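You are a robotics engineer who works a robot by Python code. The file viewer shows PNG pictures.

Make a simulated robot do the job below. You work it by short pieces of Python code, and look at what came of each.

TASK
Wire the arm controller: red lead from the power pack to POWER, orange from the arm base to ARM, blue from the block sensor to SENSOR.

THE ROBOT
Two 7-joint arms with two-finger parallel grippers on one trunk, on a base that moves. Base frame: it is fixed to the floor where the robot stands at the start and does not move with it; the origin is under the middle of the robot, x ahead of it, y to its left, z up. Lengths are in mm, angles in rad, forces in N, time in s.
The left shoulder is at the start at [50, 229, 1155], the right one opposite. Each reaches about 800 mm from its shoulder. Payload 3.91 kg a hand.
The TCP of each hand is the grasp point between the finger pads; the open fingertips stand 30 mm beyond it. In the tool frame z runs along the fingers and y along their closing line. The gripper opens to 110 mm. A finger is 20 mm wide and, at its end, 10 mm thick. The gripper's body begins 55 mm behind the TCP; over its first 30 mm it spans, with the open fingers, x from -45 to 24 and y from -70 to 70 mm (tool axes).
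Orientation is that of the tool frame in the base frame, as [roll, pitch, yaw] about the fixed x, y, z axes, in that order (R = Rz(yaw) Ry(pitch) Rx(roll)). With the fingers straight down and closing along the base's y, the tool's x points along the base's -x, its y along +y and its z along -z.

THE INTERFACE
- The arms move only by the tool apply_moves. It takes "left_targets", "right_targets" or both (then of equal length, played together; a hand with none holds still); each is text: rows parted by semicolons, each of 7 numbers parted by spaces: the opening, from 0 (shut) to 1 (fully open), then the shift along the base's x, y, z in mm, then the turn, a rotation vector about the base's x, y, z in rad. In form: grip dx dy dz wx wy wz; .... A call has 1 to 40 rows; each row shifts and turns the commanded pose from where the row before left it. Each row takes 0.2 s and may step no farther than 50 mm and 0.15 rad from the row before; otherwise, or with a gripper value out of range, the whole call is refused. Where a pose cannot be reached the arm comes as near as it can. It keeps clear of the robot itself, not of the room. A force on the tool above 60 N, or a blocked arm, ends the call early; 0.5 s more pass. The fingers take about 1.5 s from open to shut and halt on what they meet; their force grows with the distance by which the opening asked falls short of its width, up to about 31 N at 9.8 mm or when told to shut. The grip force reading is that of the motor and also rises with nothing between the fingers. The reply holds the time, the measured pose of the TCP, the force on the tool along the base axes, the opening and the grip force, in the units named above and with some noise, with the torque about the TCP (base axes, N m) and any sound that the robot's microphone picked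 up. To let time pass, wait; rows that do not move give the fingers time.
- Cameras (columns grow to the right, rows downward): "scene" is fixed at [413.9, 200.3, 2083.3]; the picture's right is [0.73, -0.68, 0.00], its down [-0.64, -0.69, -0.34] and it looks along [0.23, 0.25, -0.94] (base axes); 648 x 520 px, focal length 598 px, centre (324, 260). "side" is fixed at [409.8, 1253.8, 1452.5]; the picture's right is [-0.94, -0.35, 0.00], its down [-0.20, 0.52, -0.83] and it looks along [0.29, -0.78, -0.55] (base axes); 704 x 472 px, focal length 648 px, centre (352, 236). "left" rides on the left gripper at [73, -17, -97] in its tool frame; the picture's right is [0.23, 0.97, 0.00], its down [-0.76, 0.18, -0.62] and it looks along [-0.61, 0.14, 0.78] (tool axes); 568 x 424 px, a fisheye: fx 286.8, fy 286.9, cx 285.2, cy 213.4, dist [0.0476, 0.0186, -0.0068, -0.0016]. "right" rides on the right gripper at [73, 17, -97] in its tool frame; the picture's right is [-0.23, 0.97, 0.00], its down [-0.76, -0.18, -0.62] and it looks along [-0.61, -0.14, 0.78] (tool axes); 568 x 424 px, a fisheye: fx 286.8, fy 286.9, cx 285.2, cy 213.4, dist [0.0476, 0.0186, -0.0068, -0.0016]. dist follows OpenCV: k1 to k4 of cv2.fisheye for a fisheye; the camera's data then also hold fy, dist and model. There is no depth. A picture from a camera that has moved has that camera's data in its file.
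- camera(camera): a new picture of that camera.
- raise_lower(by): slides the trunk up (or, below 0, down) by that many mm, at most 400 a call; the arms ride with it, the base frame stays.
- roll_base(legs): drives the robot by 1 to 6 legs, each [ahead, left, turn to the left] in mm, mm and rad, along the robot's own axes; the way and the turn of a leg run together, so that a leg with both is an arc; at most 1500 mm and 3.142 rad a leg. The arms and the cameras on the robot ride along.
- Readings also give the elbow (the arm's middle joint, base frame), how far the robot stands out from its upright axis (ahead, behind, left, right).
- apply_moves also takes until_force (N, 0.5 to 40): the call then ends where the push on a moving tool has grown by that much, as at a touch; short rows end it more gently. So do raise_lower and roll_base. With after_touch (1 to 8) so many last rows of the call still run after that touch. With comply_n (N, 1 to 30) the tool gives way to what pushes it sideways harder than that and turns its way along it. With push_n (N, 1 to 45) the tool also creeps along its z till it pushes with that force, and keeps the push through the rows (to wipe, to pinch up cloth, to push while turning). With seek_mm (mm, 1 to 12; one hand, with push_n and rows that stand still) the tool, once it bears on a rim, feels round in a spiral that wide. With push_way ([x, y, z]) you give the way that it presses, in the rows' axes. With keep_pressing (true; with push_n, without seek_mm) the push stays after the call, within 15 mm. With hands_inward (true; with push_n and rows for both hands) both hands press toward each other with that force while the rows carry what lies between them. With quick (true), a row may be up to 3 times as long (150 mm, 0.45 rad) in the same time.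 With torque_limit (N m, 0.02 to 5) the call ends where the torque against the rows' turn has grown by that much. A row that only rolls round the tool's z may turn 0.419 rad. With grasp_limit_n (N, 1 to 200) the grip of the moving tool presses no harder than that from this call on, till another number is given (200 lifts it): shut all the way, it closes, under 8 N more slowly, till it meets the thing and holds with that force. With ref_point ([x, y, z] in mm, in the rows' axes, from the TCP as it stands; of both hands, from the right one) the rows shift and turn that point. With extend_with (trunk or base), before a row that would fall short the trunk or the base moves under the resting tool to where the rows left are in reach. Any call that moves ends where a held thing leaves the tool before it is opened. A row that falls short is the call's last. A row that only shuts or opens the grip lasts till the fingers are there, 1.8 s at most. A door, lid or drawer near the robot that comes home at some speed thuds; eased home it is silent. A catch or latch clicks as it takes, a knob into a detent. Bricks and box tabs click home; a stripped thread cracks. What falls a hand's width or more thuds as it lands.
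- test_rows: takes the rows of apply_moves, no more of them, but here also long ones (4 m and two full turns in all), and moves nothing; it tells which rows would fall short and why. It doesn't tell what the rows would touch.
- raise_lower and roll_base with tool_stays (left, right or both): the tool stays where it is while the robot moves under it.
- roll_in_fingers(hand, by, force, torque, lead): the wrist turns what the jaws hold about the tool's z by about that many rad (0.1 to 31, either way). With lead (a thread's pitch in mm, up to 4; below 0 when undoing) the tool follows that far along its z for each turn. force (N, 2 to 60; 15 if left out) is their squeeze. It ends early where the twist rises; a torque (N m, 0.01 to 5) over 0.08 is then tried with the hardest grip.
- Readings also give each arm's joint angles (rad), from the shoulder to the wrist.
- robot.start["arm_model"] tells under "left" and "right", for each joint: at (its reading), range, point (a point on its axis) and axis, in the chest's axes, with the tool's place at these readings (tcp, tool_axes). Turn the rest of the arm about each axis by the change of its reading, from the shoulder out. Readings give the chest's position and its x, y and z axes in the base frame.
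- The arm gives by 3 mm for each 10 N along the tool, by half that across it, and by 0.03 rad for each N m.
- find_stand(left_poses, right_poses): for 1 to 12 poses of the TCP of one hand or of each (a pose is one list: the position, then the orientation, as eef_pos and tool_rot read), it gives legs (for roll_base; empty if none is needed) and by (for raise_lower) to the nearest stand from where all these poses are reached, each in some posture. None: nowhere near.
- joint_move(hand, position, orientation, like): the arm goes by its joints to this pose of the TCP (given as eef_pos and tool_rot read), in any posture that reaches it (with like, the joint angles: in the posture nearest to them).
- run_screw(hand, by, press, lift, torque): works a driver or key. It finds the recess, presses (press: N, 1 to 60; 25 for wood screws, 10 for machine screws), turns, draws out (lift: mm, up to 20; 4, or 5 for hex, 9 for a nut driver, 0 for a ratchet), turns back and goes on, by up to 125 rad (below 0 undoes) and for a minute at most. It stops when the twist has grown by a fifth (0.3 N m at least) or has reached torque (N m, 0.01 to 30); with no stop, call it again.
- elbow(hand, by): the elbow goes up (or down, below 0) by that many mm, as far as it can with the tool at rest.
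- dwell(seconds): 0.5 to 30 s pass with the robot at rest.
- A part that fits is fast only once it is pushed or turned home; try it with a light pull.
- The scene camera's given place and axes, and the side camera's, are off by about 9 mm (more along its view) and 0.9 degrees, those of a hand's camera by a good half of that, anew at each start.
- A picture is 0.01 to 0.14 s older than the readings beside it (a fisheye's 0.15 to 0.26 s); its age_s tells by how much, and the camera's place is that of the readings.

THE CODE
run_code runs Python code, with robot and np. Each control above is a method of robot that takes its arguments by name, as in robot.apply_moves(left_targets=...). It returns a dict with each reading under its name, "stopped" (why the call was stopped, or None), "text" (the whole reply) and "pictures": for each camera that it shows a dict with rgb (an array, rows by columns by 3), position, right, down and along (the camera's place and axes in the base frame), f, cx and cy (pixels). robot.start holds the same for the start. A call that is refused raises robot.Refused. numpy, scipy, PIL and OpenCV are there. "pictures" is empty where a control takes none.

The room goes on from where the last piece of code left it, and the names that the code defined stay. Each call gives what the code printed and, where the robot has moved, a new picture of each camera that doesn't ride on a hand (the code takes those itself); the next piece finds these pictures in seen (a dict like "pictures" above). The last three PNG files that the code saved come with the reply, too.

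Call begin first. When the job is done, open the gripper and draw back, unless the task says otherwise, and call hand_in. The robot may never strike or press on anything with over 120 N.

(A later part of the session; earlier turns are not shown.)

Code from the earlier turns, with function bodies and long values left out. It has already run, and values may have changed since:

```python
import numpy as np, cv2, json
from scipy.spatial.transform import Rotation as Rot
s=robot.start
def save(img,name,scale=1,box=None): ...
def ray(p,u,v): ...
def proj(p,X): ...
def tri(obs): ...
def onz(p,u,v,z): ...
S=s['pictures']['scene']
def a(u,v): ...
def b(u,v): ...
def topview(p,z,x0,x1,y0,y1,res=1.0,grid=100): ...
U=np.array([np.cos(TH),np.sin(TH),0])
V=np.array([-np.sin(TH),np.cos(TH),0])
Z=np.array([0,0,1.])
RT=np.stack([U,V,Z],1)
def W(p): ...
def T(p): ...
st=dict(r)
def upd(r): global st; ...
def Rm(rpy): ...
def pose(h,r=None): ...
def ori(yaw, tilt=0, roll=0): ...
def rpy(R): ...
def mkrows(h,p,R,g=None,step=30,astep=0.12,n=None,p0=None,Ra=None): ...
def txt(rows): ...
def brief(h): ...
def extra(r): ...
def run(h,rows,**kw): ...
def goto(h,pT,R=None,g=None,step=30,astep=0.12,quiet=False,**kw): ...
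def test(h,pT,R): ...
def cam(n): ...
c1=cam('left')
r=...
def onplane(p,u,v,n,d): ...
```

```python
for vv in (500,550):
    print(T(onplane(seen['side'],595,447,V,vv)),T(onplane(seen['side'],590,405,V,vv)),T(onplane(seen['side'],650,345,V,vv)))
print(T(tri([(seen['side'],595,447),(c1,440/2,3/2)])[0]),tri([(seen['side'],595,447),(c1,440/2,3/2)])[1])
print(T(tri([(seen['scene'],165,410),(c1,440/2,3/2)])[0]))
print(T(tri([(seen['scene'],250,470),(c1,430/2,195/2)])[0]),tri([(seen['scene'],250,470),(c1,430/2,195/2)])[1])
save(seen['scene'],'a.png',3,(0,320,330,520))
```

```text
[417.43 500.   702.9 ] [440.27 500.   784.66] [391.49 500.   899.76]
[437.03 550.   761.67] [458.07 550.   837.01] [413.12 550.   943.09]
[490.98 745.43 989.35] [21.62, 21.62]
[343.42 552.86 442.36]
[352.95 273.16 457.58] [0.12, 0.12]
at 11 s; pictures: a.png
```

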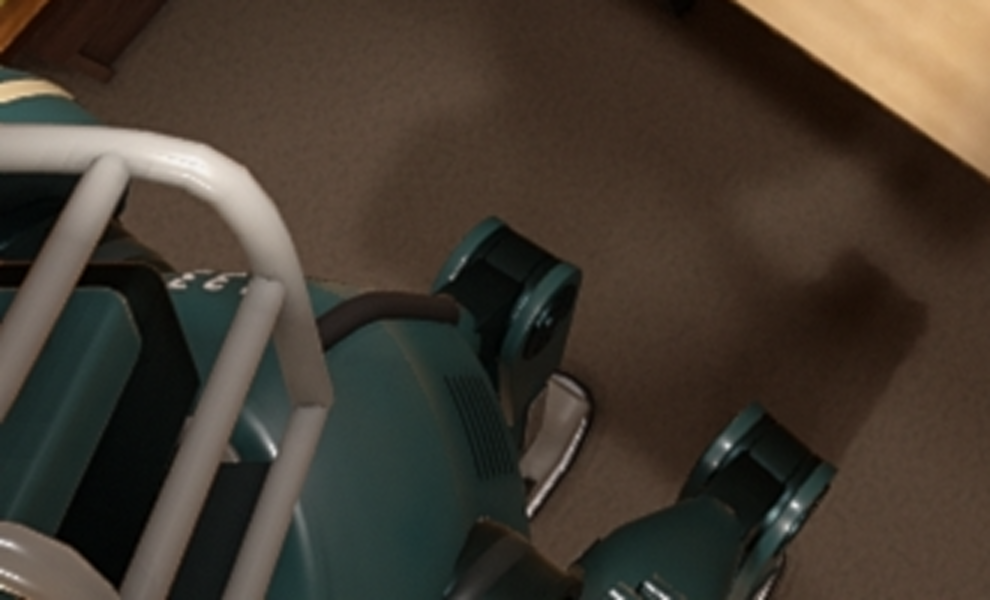

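```python
goto('left',[600,620,1070],ori(0,20))
goto('right',[600,130,1070],ori(0,20))
r=upd(robot.roll_base(legs=[[200,0,0]]));print(r['text'])
brief('left');brief('right')
save(cam('left'),'a.png',2);save(cam('right'),'b.png',2)
```

```text
>> None | left joints allow a turn about the tool's z of: [4.014, -1.92]
left T [ 598.62  617.89 1070.6 ] yaw -0.2 tilt 20.2 roll 0.2 F [-0.16 -0.27  0.8 ] w 110.0 0.0 q [-0.35  2.38  0.49  2.25  1.86 -0.93  1.06] elb [ 344.48  820.26 1367.1 ]
  >> None | right joints allow a turn about the tool's z of: [5.061, -0.873]
right T [ 599.95  129.1  1070.2 ] yaw 0.3 tilt 19.9 roll -0.2 F [-0.68  0.15 -0.6 ] w 110.0 0.0 q [ 1.55  1.15 -1.19  2.24 -1.67  1.7  -2.09] elb [ 389.13 -118.79 1160.9 ]
t: 17.1
left_eef_pos: [646.4, 774.2, 1069.5]
left_tool_rot: [3.135, 0.349, -2.932]
left_force: [0.2, 0.5, -0.5]
left_wrist_torque: [-0.04, 0.04, 0.01]
left_grip_width: 110.0
left_grasp_force: 0.0
left_joint angles: [-0.354, 2.384, 0.492, 2.246, 1.859, -0.934, 1.054]
left_elbow: [354.5, 916.4, 1365.3]
right_eef_pos: [750.5, 296.4, 1071.0]
right_tool_rot: [3.139, 0.351, -2.924]
right_force: [0.1, -1.2, 0.3]
right_wrist_torque: [0.01, 0.0, -0.04]
right_grip_width: 110.0
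right_grasp_force: 0.1
right_joint angles: [1.545, 1.155, -1.182, 2.239, -1.662, 1.693, -2.094]
right_elbow: [601.0, 8.0, 1157.3]
trunk travel left (down, up): [-374.0, 129.0]
robot x, y, heading: [305.4, 460.7, 0.215]
stands out: [423.0, 295.0, 507.0, 571.0]
chest position: [305.4, 461.0, 1153.1]
chest axes: [[0.977, 0.2132, -0.0004], [-0.2132, 0.977, 0.0], [0.0004, 0.0001, 1.0]]
left T [ 796.44  618.79 1069.5 ] yaw -0.2 tilt 20.0 roll 0.4 F [ 0.3   0.45 -0.5 ] w 110.0 0.0 q [-0.35  2.38  0.49  2.25  1.86 -0.93  1.05] elb [ 541.52  819.89 1365.3 ]
right T [ 796.41  129.78 1071.  ] yaw 0.2 tilt 20.1 roll 0.1 F [-0.16 -1.19  0.3 ] w 110.0 0.1 q [ 1.54  1.16 -1.18  2.24 -1.66  1.69 -2.09] elb [ 588.92 -120.17 1157.3 ]
at 17 s; pictures: scene, side, a.png, b.png
```

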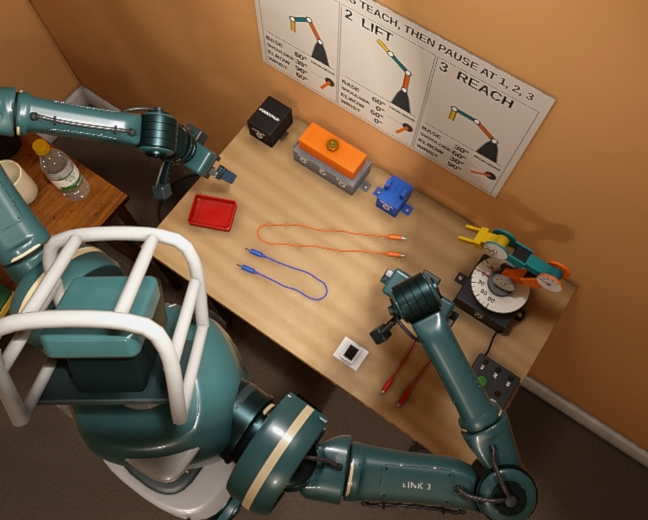

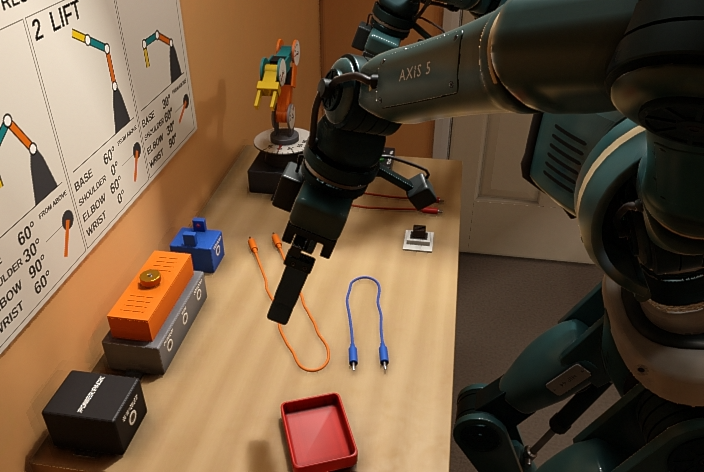

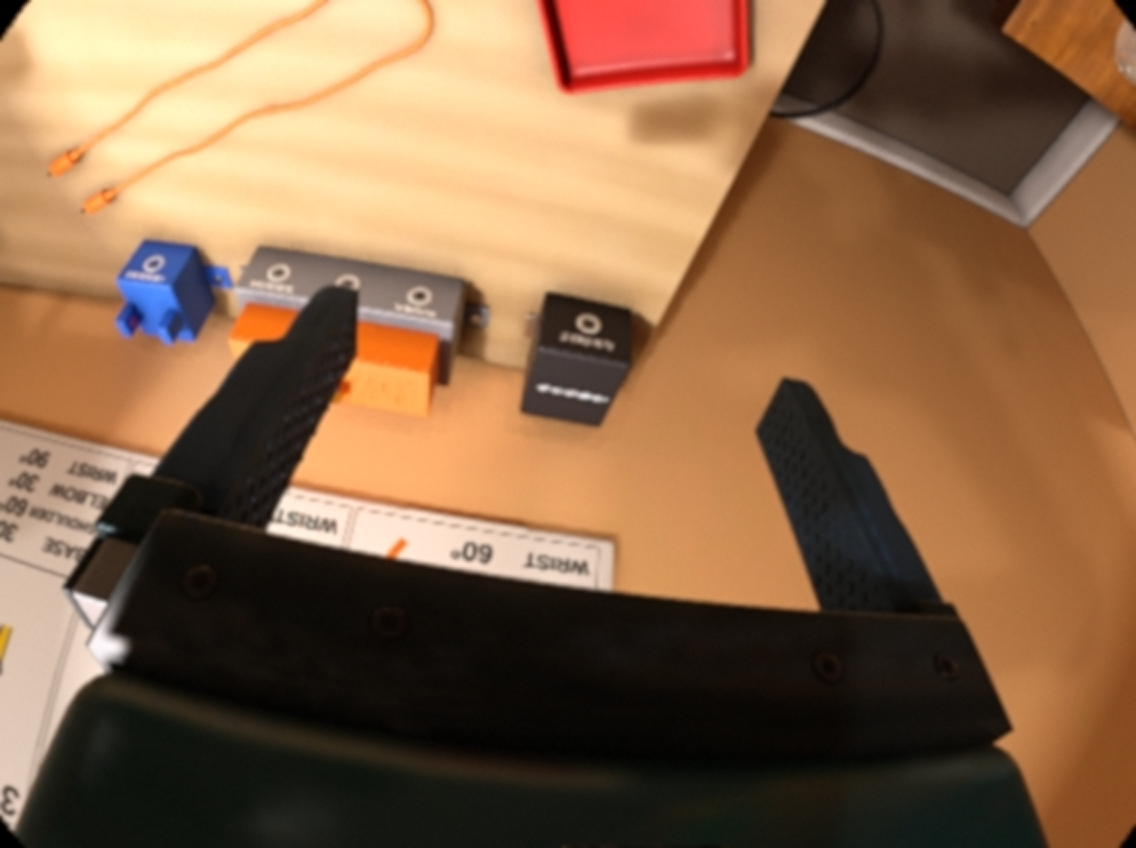

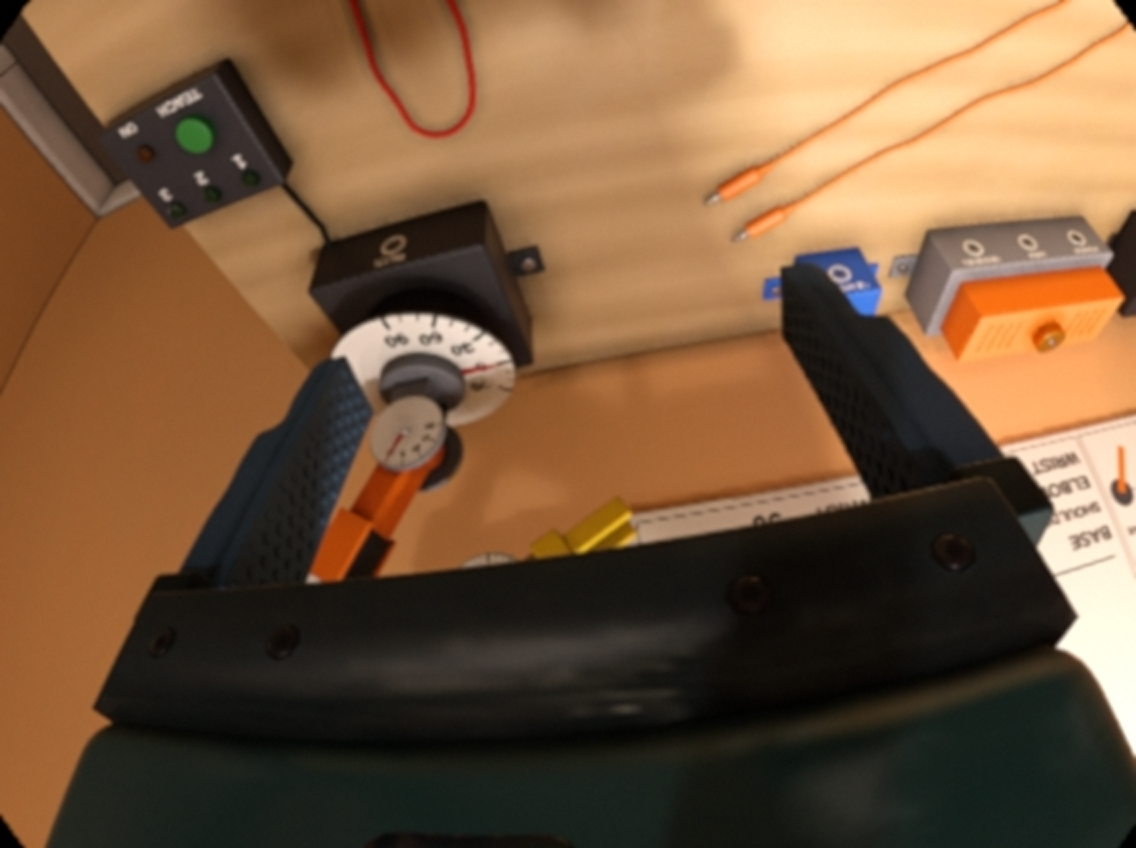

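```python
def look(h,settle=0.6):
    upd(robot.dwell(seconds=settle)); c=cam(h); c['tcp'],c['R']=pose(h); c['w']=st[h+'_grip_width']; return c
def up(c): return np.ascontiguousarray(c['rgb'][::-1,::-1])
VL=[]
for p,o in [([900,600,940],(0,20)),([920,545,900],(0,25)),([920,490,900],(0,25))]:
    print(test('left',p,ori(*o)))
    goto('left',p,ori(*o)); VL.append(look('left'))
for i,n in enumerate('abc'): save(up(VL[i]),n+'.png',2)
```

```text
every row is in reach
  >> None | left joints allow a turn about the tool's z of: [4.189, -1.745]
left T [900.51 598.97 938.1 ] yaw -0.1 tilt 20.4 roll -0.0 F [-0.26 -0.25 -0.2 ] w 110.0 0.0 q [-1.    2.49  0.69  1.89  1.51 -0.81  1.19] elb [ 668.29  794.81 1277.5 ]
left hand would fall short: row 2 (row 2: joint 1, 2 at its end (1 is at the shoulder); short by 20.0 mm and 0.017 rad; another posture of the arm reaches the last pose; with extend_with the robot looks for a place from which the rows are in reach)
  >> None | left hand out of reach, approached as far as the arm can: row 3 (row 3: joint 1, 2 at its end (1 is at the shoulder); short by 20.0 mm and 0.017 rad) | left joints allow a turn about the tool's z of: [4.363, -1.571]
left T [912.56 560.32 913.9 ] yaw 0.0 tilt 23.4 roll -0.3 F [0.23 0.56 0.7 ] w 110.0 0.1 q [-1.16  2.56  0.81  1.84  1.32 -0.83  1.36] elb [ 698.16  775.51 1248.1 ]
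left hand would fall short: row 1, 2 (row 1: joint 1, 2 at its end (1 is at the shoulder); short by 35.0 mm and 0.017 rad; another posture of the arm reaches the last pose; with extend_with the robot looks for a place from which the rows are in reach)
  >> None | left hand out of reach, approached as far as the arm can: row 1 (row 1: joint 1, 2 at its end (1 is at the shoulder); short by 24.0 mm and 0.017 rad) | left joints allow a turn about the tool's z of: [4.363, -1.571]
left T [912.91 560.55 913.  ] yaw 0.0 tilt 23.4 roll -0.3 F [ 0.72 -0.46  0.2 ] w 110.0 0.0 q [-1.16  2.56  0.81  1.85  1.32 -0.83  1.36] elb [ 698.16  775.51 1248.1 ]
at 23 s; pictures: scene, side, a.png, b.png, c.png
```

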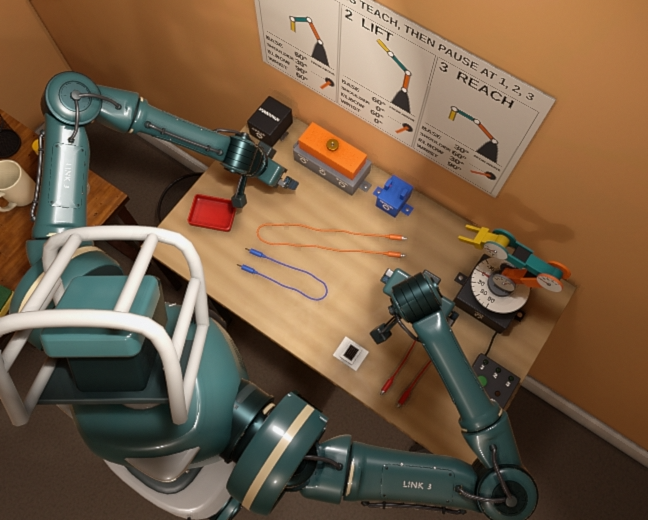

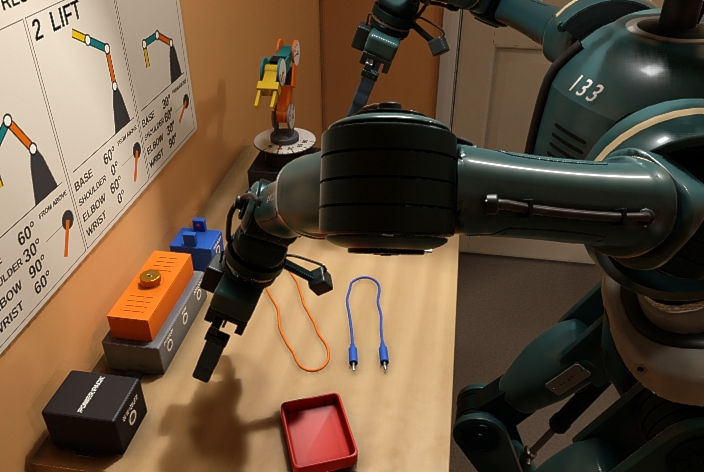

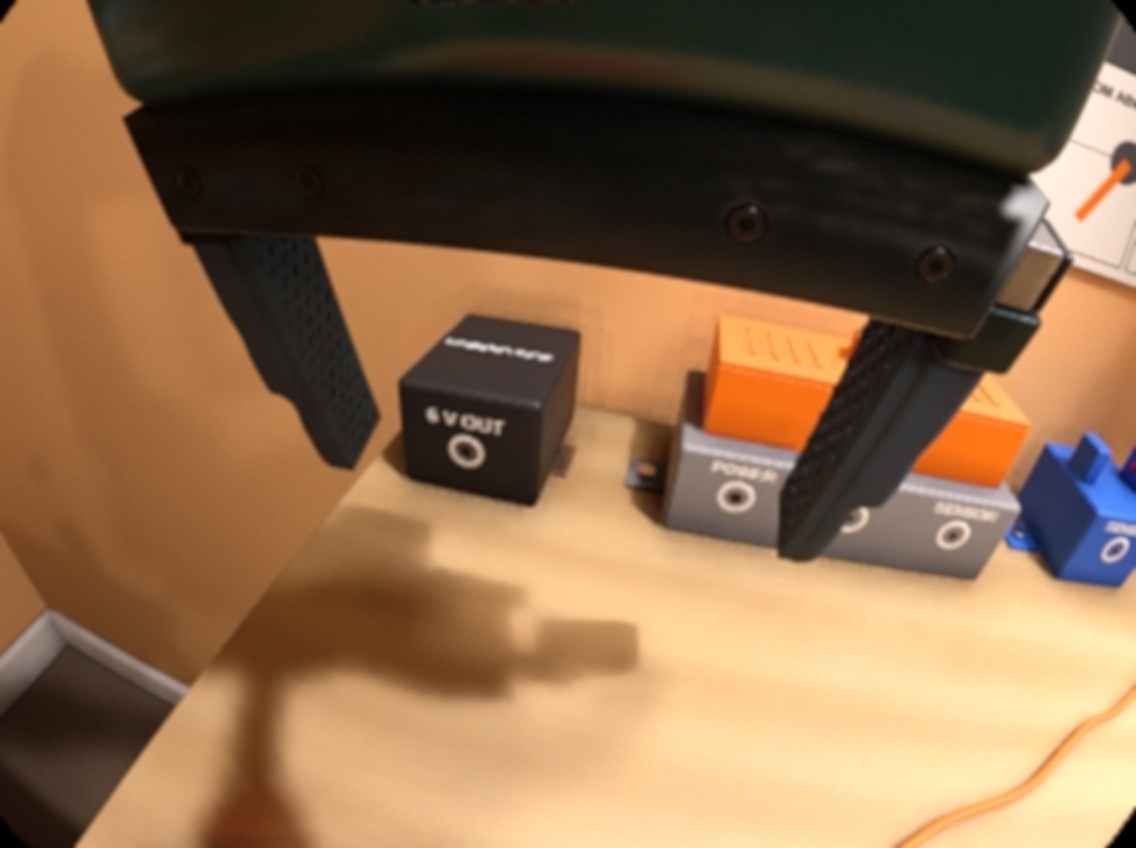

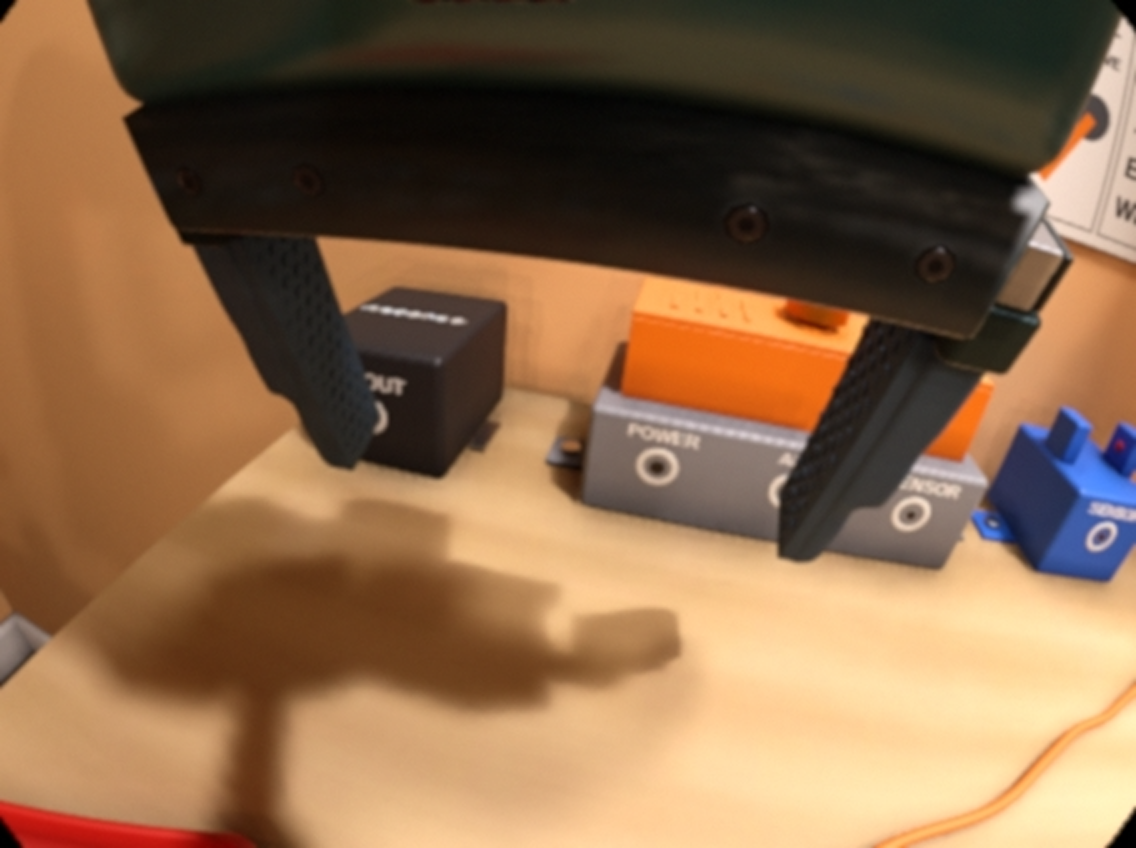

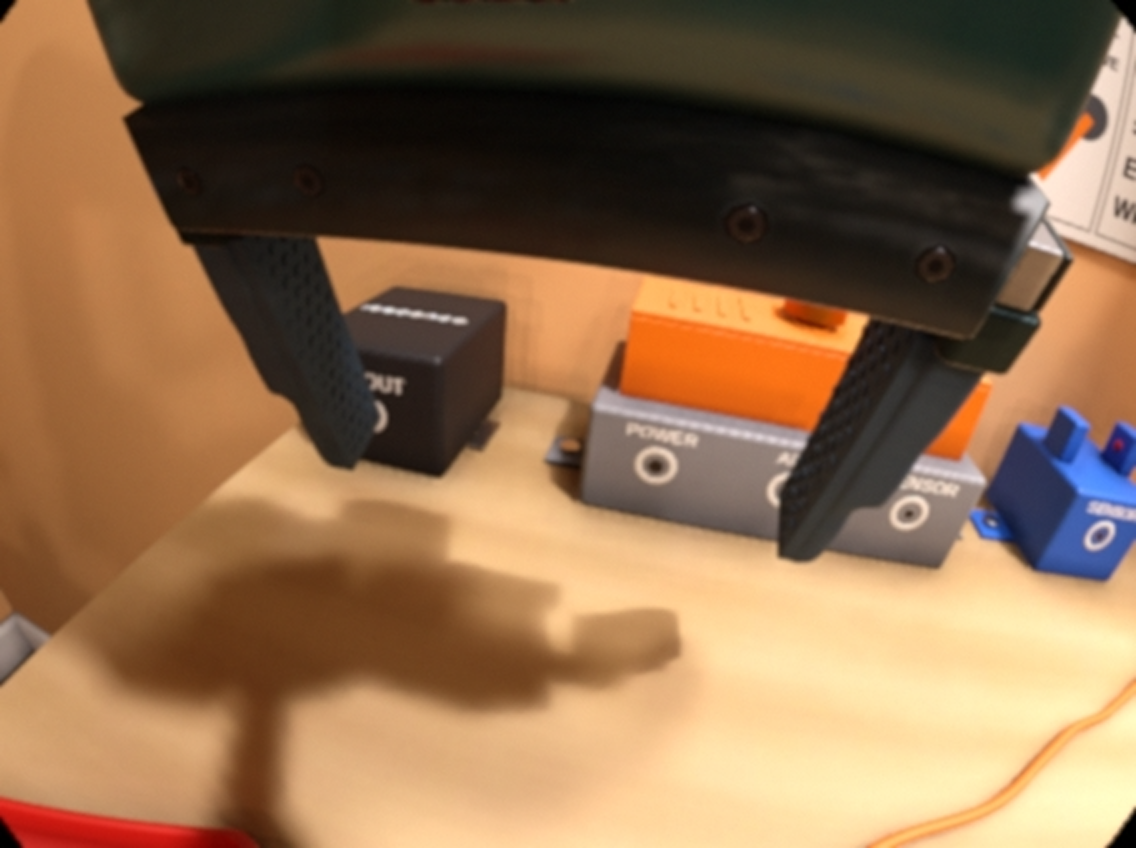

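```python
from scipy.optimize import least_squares
AM=s['arm_model']
def fk(h,q,chest=None,allp=False):
    m=AM[h];R=np.eye(3);t=np.zeros(3);P=[]
    for i in range(7):
        ax=np.array(m['axis'][i]);ax=ax/np.linalg.norm(ax);p=np.array(m['point'][i])
        P.append(R@p+t)
        Ri=Rot.from_rotvec(ax*(q[i]-m['at'][i])).as_matrix()
        t=R@(p-Ri@p)+t;R=R@Ri
    pos=R@np.array(m['tcp'])+t;Rt=R@np.array(m['tool_axes']).T
    if chest is None: c=np.array(st['chest position']);A=np.array(st['chest axes']).T
    else: c=W(chest);A=RT
    if allp: return A@pos+c,A@Rt,[A@p+c for p in P]
    return A@pos+c,A@Rt
def ik(h,pT,R,q0,chest=None,wq=0.02):
    lo,hi=np.array(AM[h]['range']).T
    def f(q):
        p,Rr=fk(h,q,chest)
        return np.r_[(p-W(pT))/10,Rot.from_matrix(Rr@R.T).as_rotvec()*30,wq*(q-q0)]
    o=least_squares(f,np.clip(q0,lo+.06,hi-.06),bounds=(lo+.05,hi-.05))
    return o.x,np.linalg.norm(o.fun[:6])
for h in('left','right'):
    p,R=fk(h,st[h+'_joint angles']);print(p-pose(h)[0],Rot.from_matrix(R@pose(h)[1].T).as_rotvec())
print(AM['left']['range'])
rng=np.random.default_rng(0)
def sols(h,pT,R,n=25,chest=None):
    lo,hi=np.array(AM[h]['range']).T;out=[]
    for i in range(n):
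        q,e=ik(h,pT,R,rng.uniform(lo,hi)*0.8,chest)
        if e<0.1:
            P=fk(h,q,chest,True)[2];out.append((q,T(P[3]),np.min(np.minimum(q-lo,hi-q))))
    out.sort(key=lambda x:-x[2])
    for q,e,m in out: print(q,'elb',e,'margin %.2f'%m)
    return out
o=sols('left',[970,545,875],ori(0,20))
```

```text
[-0.82 -0.65  1.56] [-0. -0. -0.]
[0.54 0.25 0.46] [ 0. -0.  0.]
[[-1.15192, 2.96706], [-0.40143, 2.56563], [-2.56563, 2.56563], [0.03491, 2.51327], [-2.86234, 2.86234], [-2.00713, 2.00713], [-3.00197, 3.00197]]
[ 1.39  0.58 -1.64  1.49 -2.    1.2  -2.14] elb [ 711.23  768.45 1107.89] margin 0.81
[ 1.21  0.57 -1.36  1.49 -2.15  1.34 -2.22] elb [ 700.88  765.59 1063.7 ] margin 0.67
[ 1.59  0.55 -1.92  1.49 -1.85  1.04 -2.07] elb [ 720.22  760.14 1153.53] margin 0.64
[ 1.67  0.52 -2.05  1.49  1.36 -0.96  1.09] elb [ 723.65  752.4  1174.07] margin 0.51
[ 0.99  0.49 -1.01  1.49  0.79 -1.5   0.79] elb [ 685.96  746.43 1010.19] margin 0.50
[ 0.93  0.46 -0.93  1.49  0.73 -1.54  0.74] elb [681.72 738.27 996.78] margin 0.46
[ 0.93  0.46 -0.93  1.49  0.73 -1.54  0.74] elb [681.71 738.24 996.73] margin 0.46
[ 0.64  0.02 -0.25  1.49  0.09 -1.76  0.25] elb [645.93 617.01 919.01] margin 0.24
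[ 0.62 -0.09 -0.12  1.49 -0.06 -1.77  0.13] elb [640.34 584.04 916.33] margin 0.24
[ 0.62 -0.06 -0.15  1.49 -0.02 -1.77  0.16] elb [641.75 593.15 916.49] margin 0.24
[ 0.61 -0.17 -0.03  1.49 -0.16 -1.76  0.04] elb [637.15 560.7  917.87] margin 0.23
[ 1.93  0.31 -2.52  1.49  1.7  -0.63  1.11] elb [ 731.5   697.64 1245.95] margin 0.05
[ 0.62 -0.35  0.18  1.49 -0.39 -1.71 -0.14] elb [632.59 511.16 930.93] margin 0.05
at 23 s; pictures: none, as the robot has not moved
```

```python
goto('left',[800,620,1070],ori(0,20))
q0=np.array(st['left_joint angles'])
qg,e=ik('left',[800,620,1070],ori(0,20),np.array([1.5,1.0,-1.4,2.2,1.5,-1.5,1.0]));print(qg,e)
def simj(h,q0,q1,n=8):
    for a_ in np.linspace(0,1,n):
        p,R,P=fk(h,q0+(q1-q0)*a_,None,True);print('tcp',T(p),'elb',T(P[3]),'wr',T(P[5]))
simj('left',q0,qg)
```

```text
>> None | left joints allow a turn about the tool's z of: [4.014, -1.92]
left T [ 800.37  619.88 1070.7 ] yaw -0.0 tilt 20.5 roll -0.0 F [ 0.75  0.14 -1.  ] w 110.0 0.1 q [-0.61  2.16  0.83  2.24  1.7  -1.2   1.11] elb [ 563.67  862.34 1299.3 ]
[ 1.66  1.09 -1.31  2.23  1.49 -1.66  1.12] 4.8295257577833075e-06
tcp [ 800.    620.42 1070.62] elb [ 563.47  863.52 1298.11] wr [ 733.63  620.64 1248.65]
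tcp [ 793.04  699.46 1087.08] elb [ 502.52  890.95 1284.07] wr [ 720.27  684.81 1261.98]
tcp [ 777.49  745.97 1084.  ] elb [ 462.21  910.84 1245.95] wr [ 704.48  733.27 1258.96]
tcp [ 769.37  756.34 1067.94] elb [ 450.98  922.18 1197.41] wr [ 698.07  757.36 1244.05]
tcp [ 773.41  735.65 1052.5 ] elb [ 469.55  924.48 1154.48] wr [ 705.34  753.45 1228.99]
tcp [ 784.12  695.83 1047.5 ] elb [ 510.71  917.84 1131.46] wr [ 720.64  723.7  1224.4 ]
tcp [ 793.86  652.29 1054.37] elb [ 561.29  902.92 1137.24] wr [ 733.15  675.53 1232.91]
tcp [ 800.  620. 1070.] elb [ 605.6   880.81 1173.2 ] wr [ 735.    620.08 1248.53]
at 24 s; pictures: scene, side
```

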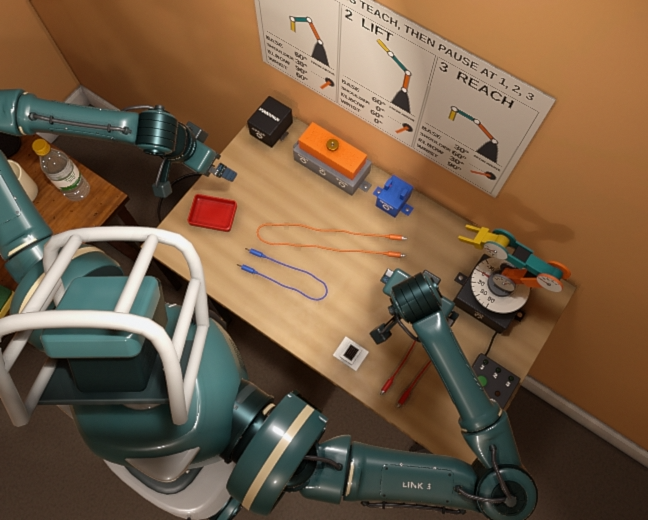

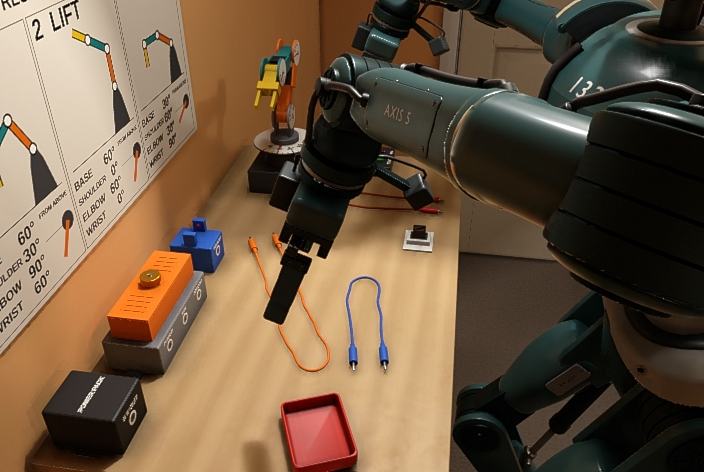

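```python
Bb=onz(S,77,188,765);print('bottle',T(Bb))
for z in(950,975,1000):print(T(onz(S,41,147,z)))
def jm(h,pT,R,like):
    r=upd(robot.joint_move(hand=h,position=[float(x) for x in W(pT)],orientation=rpy(R),like=[float(x) for x in like]));extra(r);brief(h);return r
jm('left',[800,620,1070],ori(0,20),qg)
```

```text
bottle [648.07 985.13 765.  ]
[648.43 993.68 950.  ]
[643.99 974.13 975.  ]
[ 639.54  954.58 1000.  ]
left T [ 800.18  621.35 1069.4 ] yaw 0.0 tilt 19.7 roll 0.0 F [ 0.57 -1.15 -0.9 ] w 110.0 0.0 q [ 1.52  1.08 -1.21  2.25  1.44 -1.69  1.12] elb [ 609.05  879.88 1167.4 ]
at 29 s; pictures: scene, side
```

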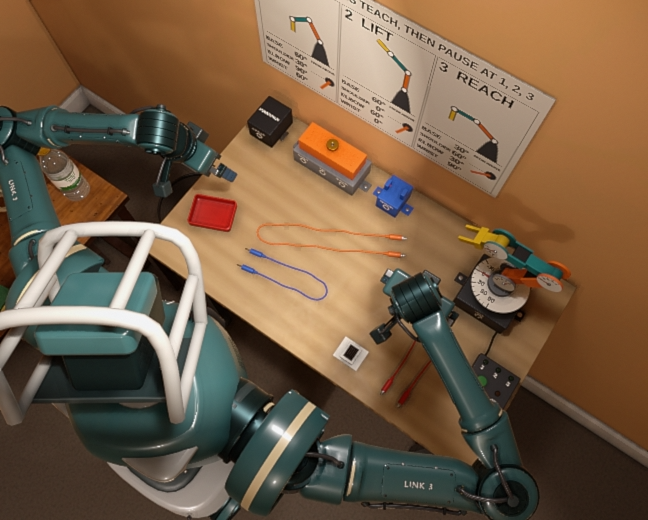

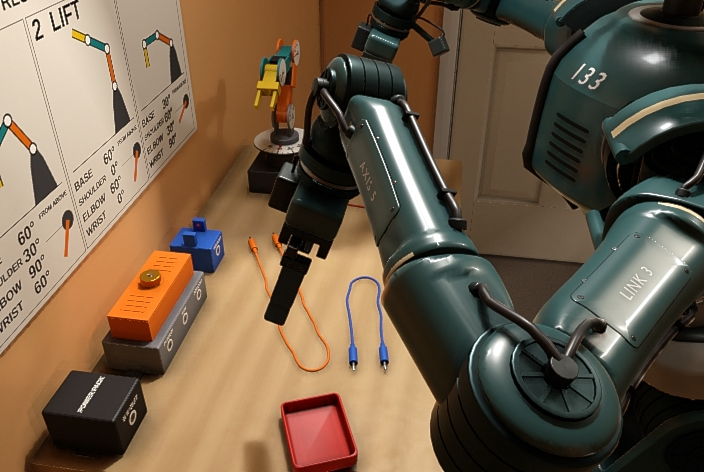

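```python
_extra=extra
def extra(r):
    ls=[l for l in r['text'].split('\n') if not l.startswith(('t:','trunk travel','robot x','stands out','chest ','left joints allow','right joints allow')) and not any(l.startswith(h+'_'+k) for h in('left','right') for k in('eef','tool_rot','force:','wrist','grip_w','grasp_f','joint','elbow'))]
    if ls or r['stopped']: print('  >>',r['stopped'],'|',' | '.join(ls))
def safe(h,p,R,**kw):
    t=test(h,p,R)
    if 'every row' not in t: print('SKIP',p,t); return None
    return goto(h,p,R,**kw)
for p,o in [([880,560,980],(0,10)),([930,500,910],(0,20)),([930,430,920],(-25,15)),([920,540,930],(30,25)),([920,620,930],(20,5)),([920,580,930],(-35,10)),([920,550,940],(0,35,15)),([920,520,940],(0,10,-20))]:
    if safe('left',p,ori(*o)): VL.append(look('left'))
    if T(st['left_elbow'])[2]<1060: print('elbow low');break
def sheet(cs,name,cols=3,scale=1):
    ims=[up(c) for c in cs]
    while len(ims)%cols: ims.append(np.zeros_like(ims[0]))
    save(np.vstack([np.hstack(ims[i:i+cols]) for i in range(0,len(ims),cols)]),name,scale)
sheet(VL[3:],'a.png')
```

```text
left T [881.05 559.   979.3 ] yaw 0.1 tilt 10.4 roll 0.1 F [-0.08  0.12  0.7 ] w 110.0 0.0 q [ 1.39  0.74 -1.33  1.83  1.31 -1.63  1.05] elb [ 684.19  808.13 1122.8 ]
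left T [929.9  499.94 911.9 ] yaw -0.2 tilt 19.6 roll -0.1 F [-0.3   0.99  0.  ] w 110.0 0.0 q [ 1.28  0.55 -1.41  1.67  1.02 -1.45  1.11] elb [ 709.51  757.58 1086.  ]
left T [928.61 428.78 919.8 ] yaw -24.9 tilt 14.9 roll 0.2 F [ 0.1  -0.02 -0.1 ] w 110.0 0.0 q [ 1.32  0.38 -1.4   1.51  1.17 -1.43  0.68] elb [ 734.22  710.85 1089.9 ]
left T [920.37 539.37 927.5 ] yaw 30.0 tilt 25.2 roll -0.1 F [0.27 0.76 0.  ] w 110.0 0.0 q [ 1.28  0.56 -1.39  1.74  0.89 -1.67  1.63] elb [ 711.51  763.49 1084.1 ]
left T [920.37 617.77 931.2 ] yaw 20.0 tilt 5.0 roll -0.4 F [-0.54 -0.6   0.2 ] w 110.0 0.0 q [ 1.27  0.74 -1.26  1.57  1.28 -1.63  1.12] elb [ 672.95  810.07 1095.7 ]
left T [920.79 581.65 929.4 ] yaw -35.2 tilt 9.9 roll 0.1 F [0.02 1.02 0.1 ] w 110.0 0.0 q [ 1.26  0.74 -1.27  1.62  1.31 -1.5   0.22] elb [ 680.48  808.94 1091.6 ]
left T [921.37 550.52 939.3 ] yaw 0.0 tilt 34.9 roll 14.7 F [ 0.74 -0.37  0.  ] w 110.0 0.1 q [ 1.25  0.65 -1.4   1.91  0.67 -1.62  1.11] elb [ 692.51  787.59 1077.2 ]
left T [919.58 519.28 938.8 ] yaw 0.0 tilt 10.0 roll -19.6 F [-0.94 -0.1   1.9 ] w 110.0 0.1 q [ 1.16  0.68 -1.12  1.66  1.35 -1.4   0.9 ] elb [ 679.63  795.21 1060.8 ]
at 47 s; pictures: scene, side, a.png
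```

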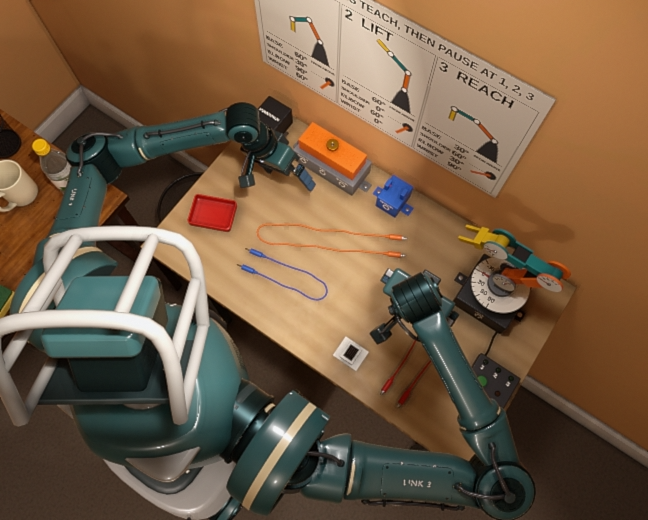

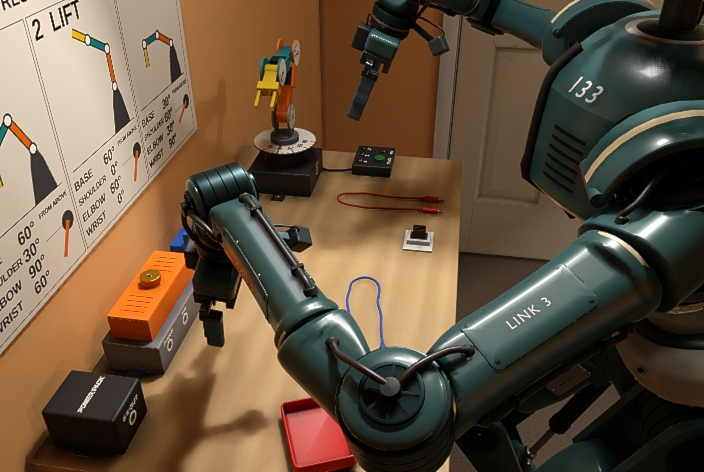

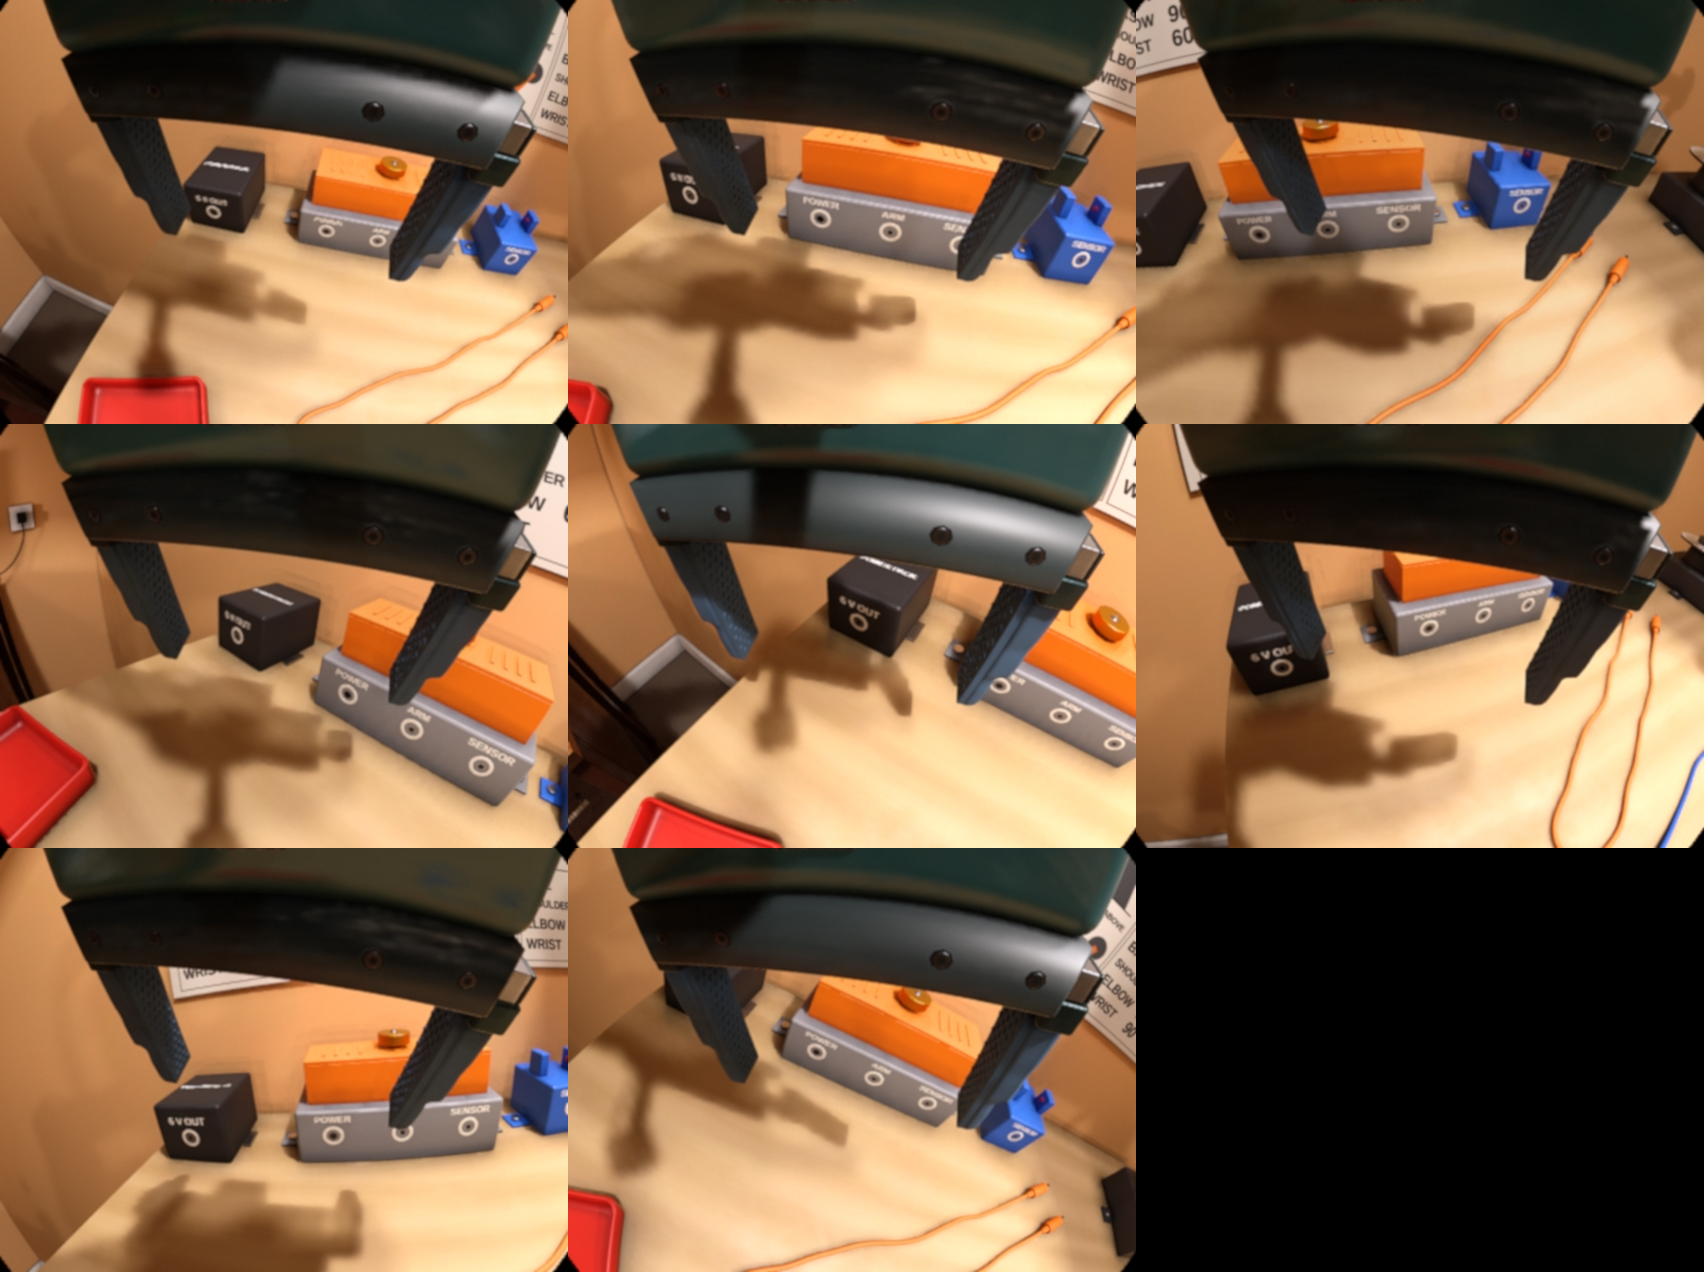

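```python
def F(c,x,y,sc=1): return (c,567-((x+.5)/sc-.5),423-((y+.5)/sc-.5))
ini={'pp':[F(VL[3],213,211),F(VL[6],237,635-424),F(VL[7],859-568,620-424),F(VL[8],1281-1136,667-424)],
'POWER':[F(VL[3],327,230),F(VL[4],820-568,218),F(VL[6],347,694-424),F(VL[8],1429-1136,627-424)],
'ARM':[F(VL[3],378,240),F(VL[4],890-568,232),F(VL[6],411,729-424),F(VL[8],1483-1136,615-424)],
'SENSOR':[F(VL[5],1398-1136,223),F(VL[6],481,766-424),F(VL[8],1527-1136,605-424),F(VL[10],927-568,1103-848)],
'sen':[F(VL[3],511,258),F(VL[4],1081-568,259),F(VL[5],1521-1136,205),F(VL[10],1016-568,1136-848)]}
SK={}
for k,o in ini.items():
    X,e=tri(o);SK[k]=X;print(k,T(X),e)
def rect(c,X,n,half=20,res=0.2):
    n=np.array(n,float);e1=np.cross(n,Z);e1/=np.linalg.norm(e1)   # n points into the box; e1 = to the right
    g=np.arange(-half,half+1e-6,res);A,B=np.meshgrid(g,g)
    P=X+A.ravel()[:,None]*e1-B.ravel()[:,None]*Z
    uv=proj(c,P).reshape(A.shape+(2,)).astype(np.float32)
    return cv2.remap(c['rgb'],uv[...,0],uv[...,1],cv2.INTER_CUBIC),e1
save(np.vstack([np.hstack([rect(c,SK[k],U,20,0.3)[0] for c in VL]) for k in SK]),'a.png')
```

```text
pp [1001.64  660.51  853.82] [1.0, 0.19, 1.52, 0.97]
POWER [1003.89  535.76  854.25] [1.7, 1.78, 0.48, 0.39]
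ARM [1003.74  481.4   853.61] [1.58, 1.73, 0.53, 0.16]
SENSOR [1005.16  426.72  851.7 ] [1.46, 0.65, 0.96, 1.99]
sen [1022.23  304.05  845.27] [0.97, 0.56, 1.47, 0.37]
at 47 s; pictures: a.png
```

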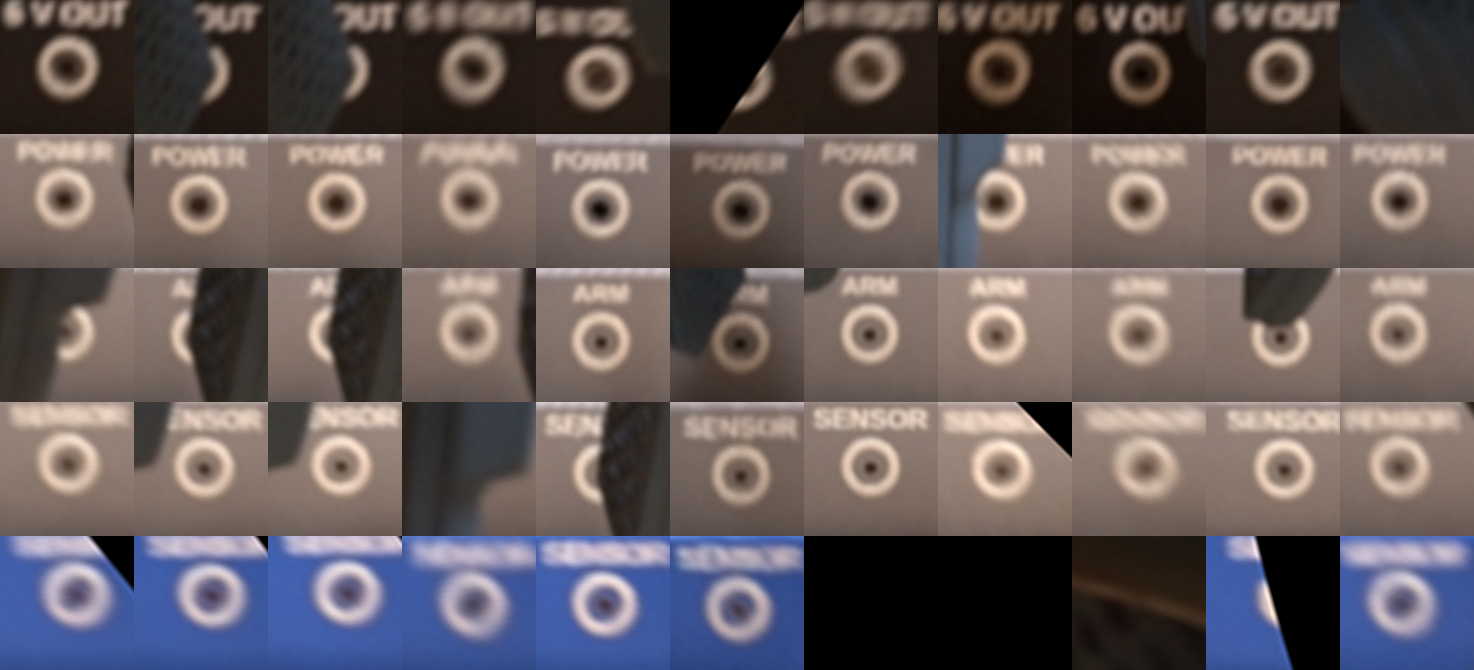

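```python
from scipy.ndimage import gaussian_filter
def ringT(res=0.2,half=11,ro=8.6,ri=5.4,bl=1.0):
    g=np.arange(-half,half+1e-6,res);A,B=np.meshgrid(g,g);r=np.hypot(A,B)
    return gaussian_filter(((r<ro)&(r>ri)).astype(np.float32),bl/res),((r<half)&(r>3.8)).astype(np.float32)
RTm,RMask=ringT()
def findring(c,X,n,half=18):
    im,e1=rect(c,X,n,half,0.2)
    if (im.sum(2)==0).mean()>0.1: return None,0
    g=im[...,:2].astype(np.float32).mean(2)
    m=cv2.matchTemplate(g,RTm,cv2.TM_CCOEFF_NORMED,mask=RMask);m=np.nan_to_num(m,nan=0,posinf=0,neginf=0)
    i,j=np.unravel_index(m.argmax(),m.shape)
    o=(m.shape[0]-1)/2
    return X+(j-o)*0.2*e1-(i-o)*0.2*Z,m.max()
NK={k:U.copy() for k in SK}
OBS=[]
for i,c in enumerate(VL):
    row=[]
    for k in SK:
        P,sc=findring(c,SK[k],NK[k]);row.append(sc)
        if sc>0.88: OBS.append((i,k,proj(c,P)))
    print(i,np.array(row))
for c in VL:
    A=np.stack([c['right'],c['down'],c['along']],1)
    print(c['R'].T@(c['position']-c['tcp']),Rot.from_matrix(c['R'].T@A).as_rotvec()*1000)
```

```text
0 [0.97 0.97 0.32 0.96 0.91]
1 [0.48 0.97 0.19 0.97 0.9 ]
2 [0.48 0.98 0.21 0.98 0.91]
3 [0.93 0.95 0.96 0.14 0.89]
4 [0.95 0.98 0.98 0.25 0.91]
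5 [0.   0.94 0.91 0.96 0.91]
6 [0.92 0.98 0.98 0.97 0.  ]
7 [0.95 0.73 0.97 0.96 0.  ]
8 [0.94 0.95 0.95 0.92 0.23]
9 [0.97 0.98 0.45 0.97 0.  ]
10 [0.37 0.95 0.97 0.96 0.9 ]
[ 71.83 -17.03 -99.8 ] [-566.9  -450.91 1286.98]
[ 71.98 -16.22 -96.92] [-567.38 -451.59 1287.8 ]
[ 72.35 -17.82 -97.73] [-566.58 -452.8  1287.21]
[ 73.33 -16.81 -97.59] [-565.81 -450.29 1286.76]
[ 74.63 -15.97 -95.84] [-568.89 -449.45 1287.31]
[ 73.42 -17.44 -94.68] [-568.22 -449.2  1286.15]
[ 71.15 -18.1  -96.18] [-565.68 -448.94 1286.2 ]
[ 71.49 -15.15 -96.36] [-566.36 -450.01 1286.39]
[ 73.76 -16.33 -96.2 ] [-568.31 -451.66 1287.22]
[ 72.72 -18.94 -97.5 ] [-567.58 -450.48 1290.14]
[ 72.58 -17.21 -97.3 ] [-568.75 -450.96 1285.19]
at 47 s; pictures: none, as the robot has not moved
```

```python
def nominal(h):
    sg=-1 if h=='left' else 1
    return np.array([73,17*sg,-97.])
def camA(c): return np.stack([c['right'],c['down'],c['along']],1)
MNT={'left':(np.mean([c['R'].T@(c['position']-c['tcp']) for c in VL],0),Rot.from_matrix([c['R'].T@camA(c) for c in VL]).mean().as_matrix())}
print(MNT)
def mkcam(c,pos,A):
    d=dict(c);d['position']=pos;d['right'],d['down'],d['along']=A.T;return d
def toolpose(c,wt):
    t0,A0=MNT[c['hand']];Rc=camA(c)@A0.T;pc=c['position']-Rc@t0
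    Rr=Rot.from_matrix([Rc,c['R']]).mean(weights=[1-wt+1e-9,wt+1e-9]).as_matrix()
    return pc*(1-wt)+wt*c['tcp'],Rr
def bundle(VS,OB,keys,wt,h,per=True,sp=1.0,spx=0.25):
    t0,A0=MNT[h];TP=[toolpose(c,wt) for c in VS];nk=len(keys);nv=len(VS)
    def cams(x):
        out=[]
        for i,c in enumerate(VS):
            p,R=TP[i]
            if per:
                d=x[6+3*nk+6*i:6+3*nk+6*i+6];p=p+d[:3];R=Rot.from_rotvec(d[3:]/1000).as_matrix()@R
            out.append(mkcam(c,p+R@(t0+x[:3]),R@Rot.from_rotvec(x[3:6]/1000).as_matrix()@A0))
        return out
    def f(x):
        cs=cams(x);r=[(proj(cs[i],SK[k]+x[6+3*keys.index(k):9+3*keys.index(k)])-uv)/spx for i,k,uv in OB]
        return np.concatenate(r+[x[:3]/3.5,x[3:6]/6]+([(x[6+3*nk:].reshape(-1,6)/[sp,sp,sp,1,1,1]).ravel()] if per else []))
    o=least_squares(f,np.zeros(6+3*nk+(6*nv if per else 0)))
    sd=np.sqrt(np.diag(np.linalg.inv(o.jac.T@o.jac)))
    print('wt',wt,'cost %.1f'%o.cost,'rms px %.3f'%(np.sqrt(np.mean(o.fun[:2*len(OB)]**2))*spx),'mount',o.x[:6],'sd',sd[:6])
    if per: print(' per view rms',np.sqrt((o.x[6+3*nk:].reshape(-1,6)**2).mean(0)))
    return o.x,sd,cams(o.x)
keys=list(SK)
for wt in(0,0.5,1):
    x,sd,cs=bundle(VL,OBS,keys,wt,'left')
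    for j,k in enumerate(keys):print('  ',k,T(SK[k]+x[6+3*j:9+3*j]),sd[6+3*j:9+3*j])
```

```text
{'left': (array([ 72.66, -17.  , -96.92]), array([[ 0.23, -0.76, -0.61],
       [ 0.97,  0.18,  0.14],
       [ 0.  , -0.62,  0.78]]))}
wt 0 cost 8.4 rms px 0.061 mount [ 2.27 -0.41  2.72 -6.01  4.73  2.56] sd [1.1  1.07 1.5  2.93 2.05 3.51]
 per view rms [0.49 0.52 0.43 0.28 0.11 0.24]
   pp [1000.27  661.25  848.95] [1.22 1.32 1.8 ]
   POWER [1003.99  536.49  848.22] [1.22 1.03 1.65]
   ARM [1003.29  481.7   848.08] [1.29 1.05 1.64]
   SENSOR [1002.41  426.97  848.02] [1.39 1.17 1.65]
   sen [1010.47  313.17  847.94] [1.9  1.85 1.86]
wt 0.5 cost 5.5 rms px 0.054 mount [ 1.7  -0.75  2.35 -2.26  5.16  1.42] sd [1.1  1.07 1.5  2.94 2.06 3.52]
 per view rms [0.42 0.33 0.39 0.18 0.05 0.17]
   pp [1000.28  659.98  849.19] [1.22 1.32 1.8 ]
   POWER [1003.8   535.5   849.09] [1.22 1.03 1.65]
   ARM [1003.05  480.88  849.19] [1.29 1.05 1.64]
   SENSOR [1002.2   426.32  849.29] [1.39 1.17 1.65]
   sen [1010.29  312.79  849.6 ] [1.9  1.85 1.86]
wt 1 cost 11.3 rms px 0.063 mount [ 1.13 -1.09  1.98  1.49  5.63  0.3 ] sd [1.1  1.07 1.5  2.94 2.06 3.53]
 per view rms [0.64 0.52 0.8  0.26 0.1  0.19]
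   pp [1000.29  658.7   849.45] [1.22 1.32 1.8 ]
   POWER [1003.61  534.51  849.95] [1.23 1.03 1.65]
   ARM [1002.82  480.06  850.3 ] [1.29 1.05 1.64]
   SENSOR [1002.    425.66  850.55] [1.39 1.17 1.65]
   sen [1010.12  312.4   851.25] [1.9  1.86 1.85]
at 47 s; pictures: none, as the robot has not moved
```

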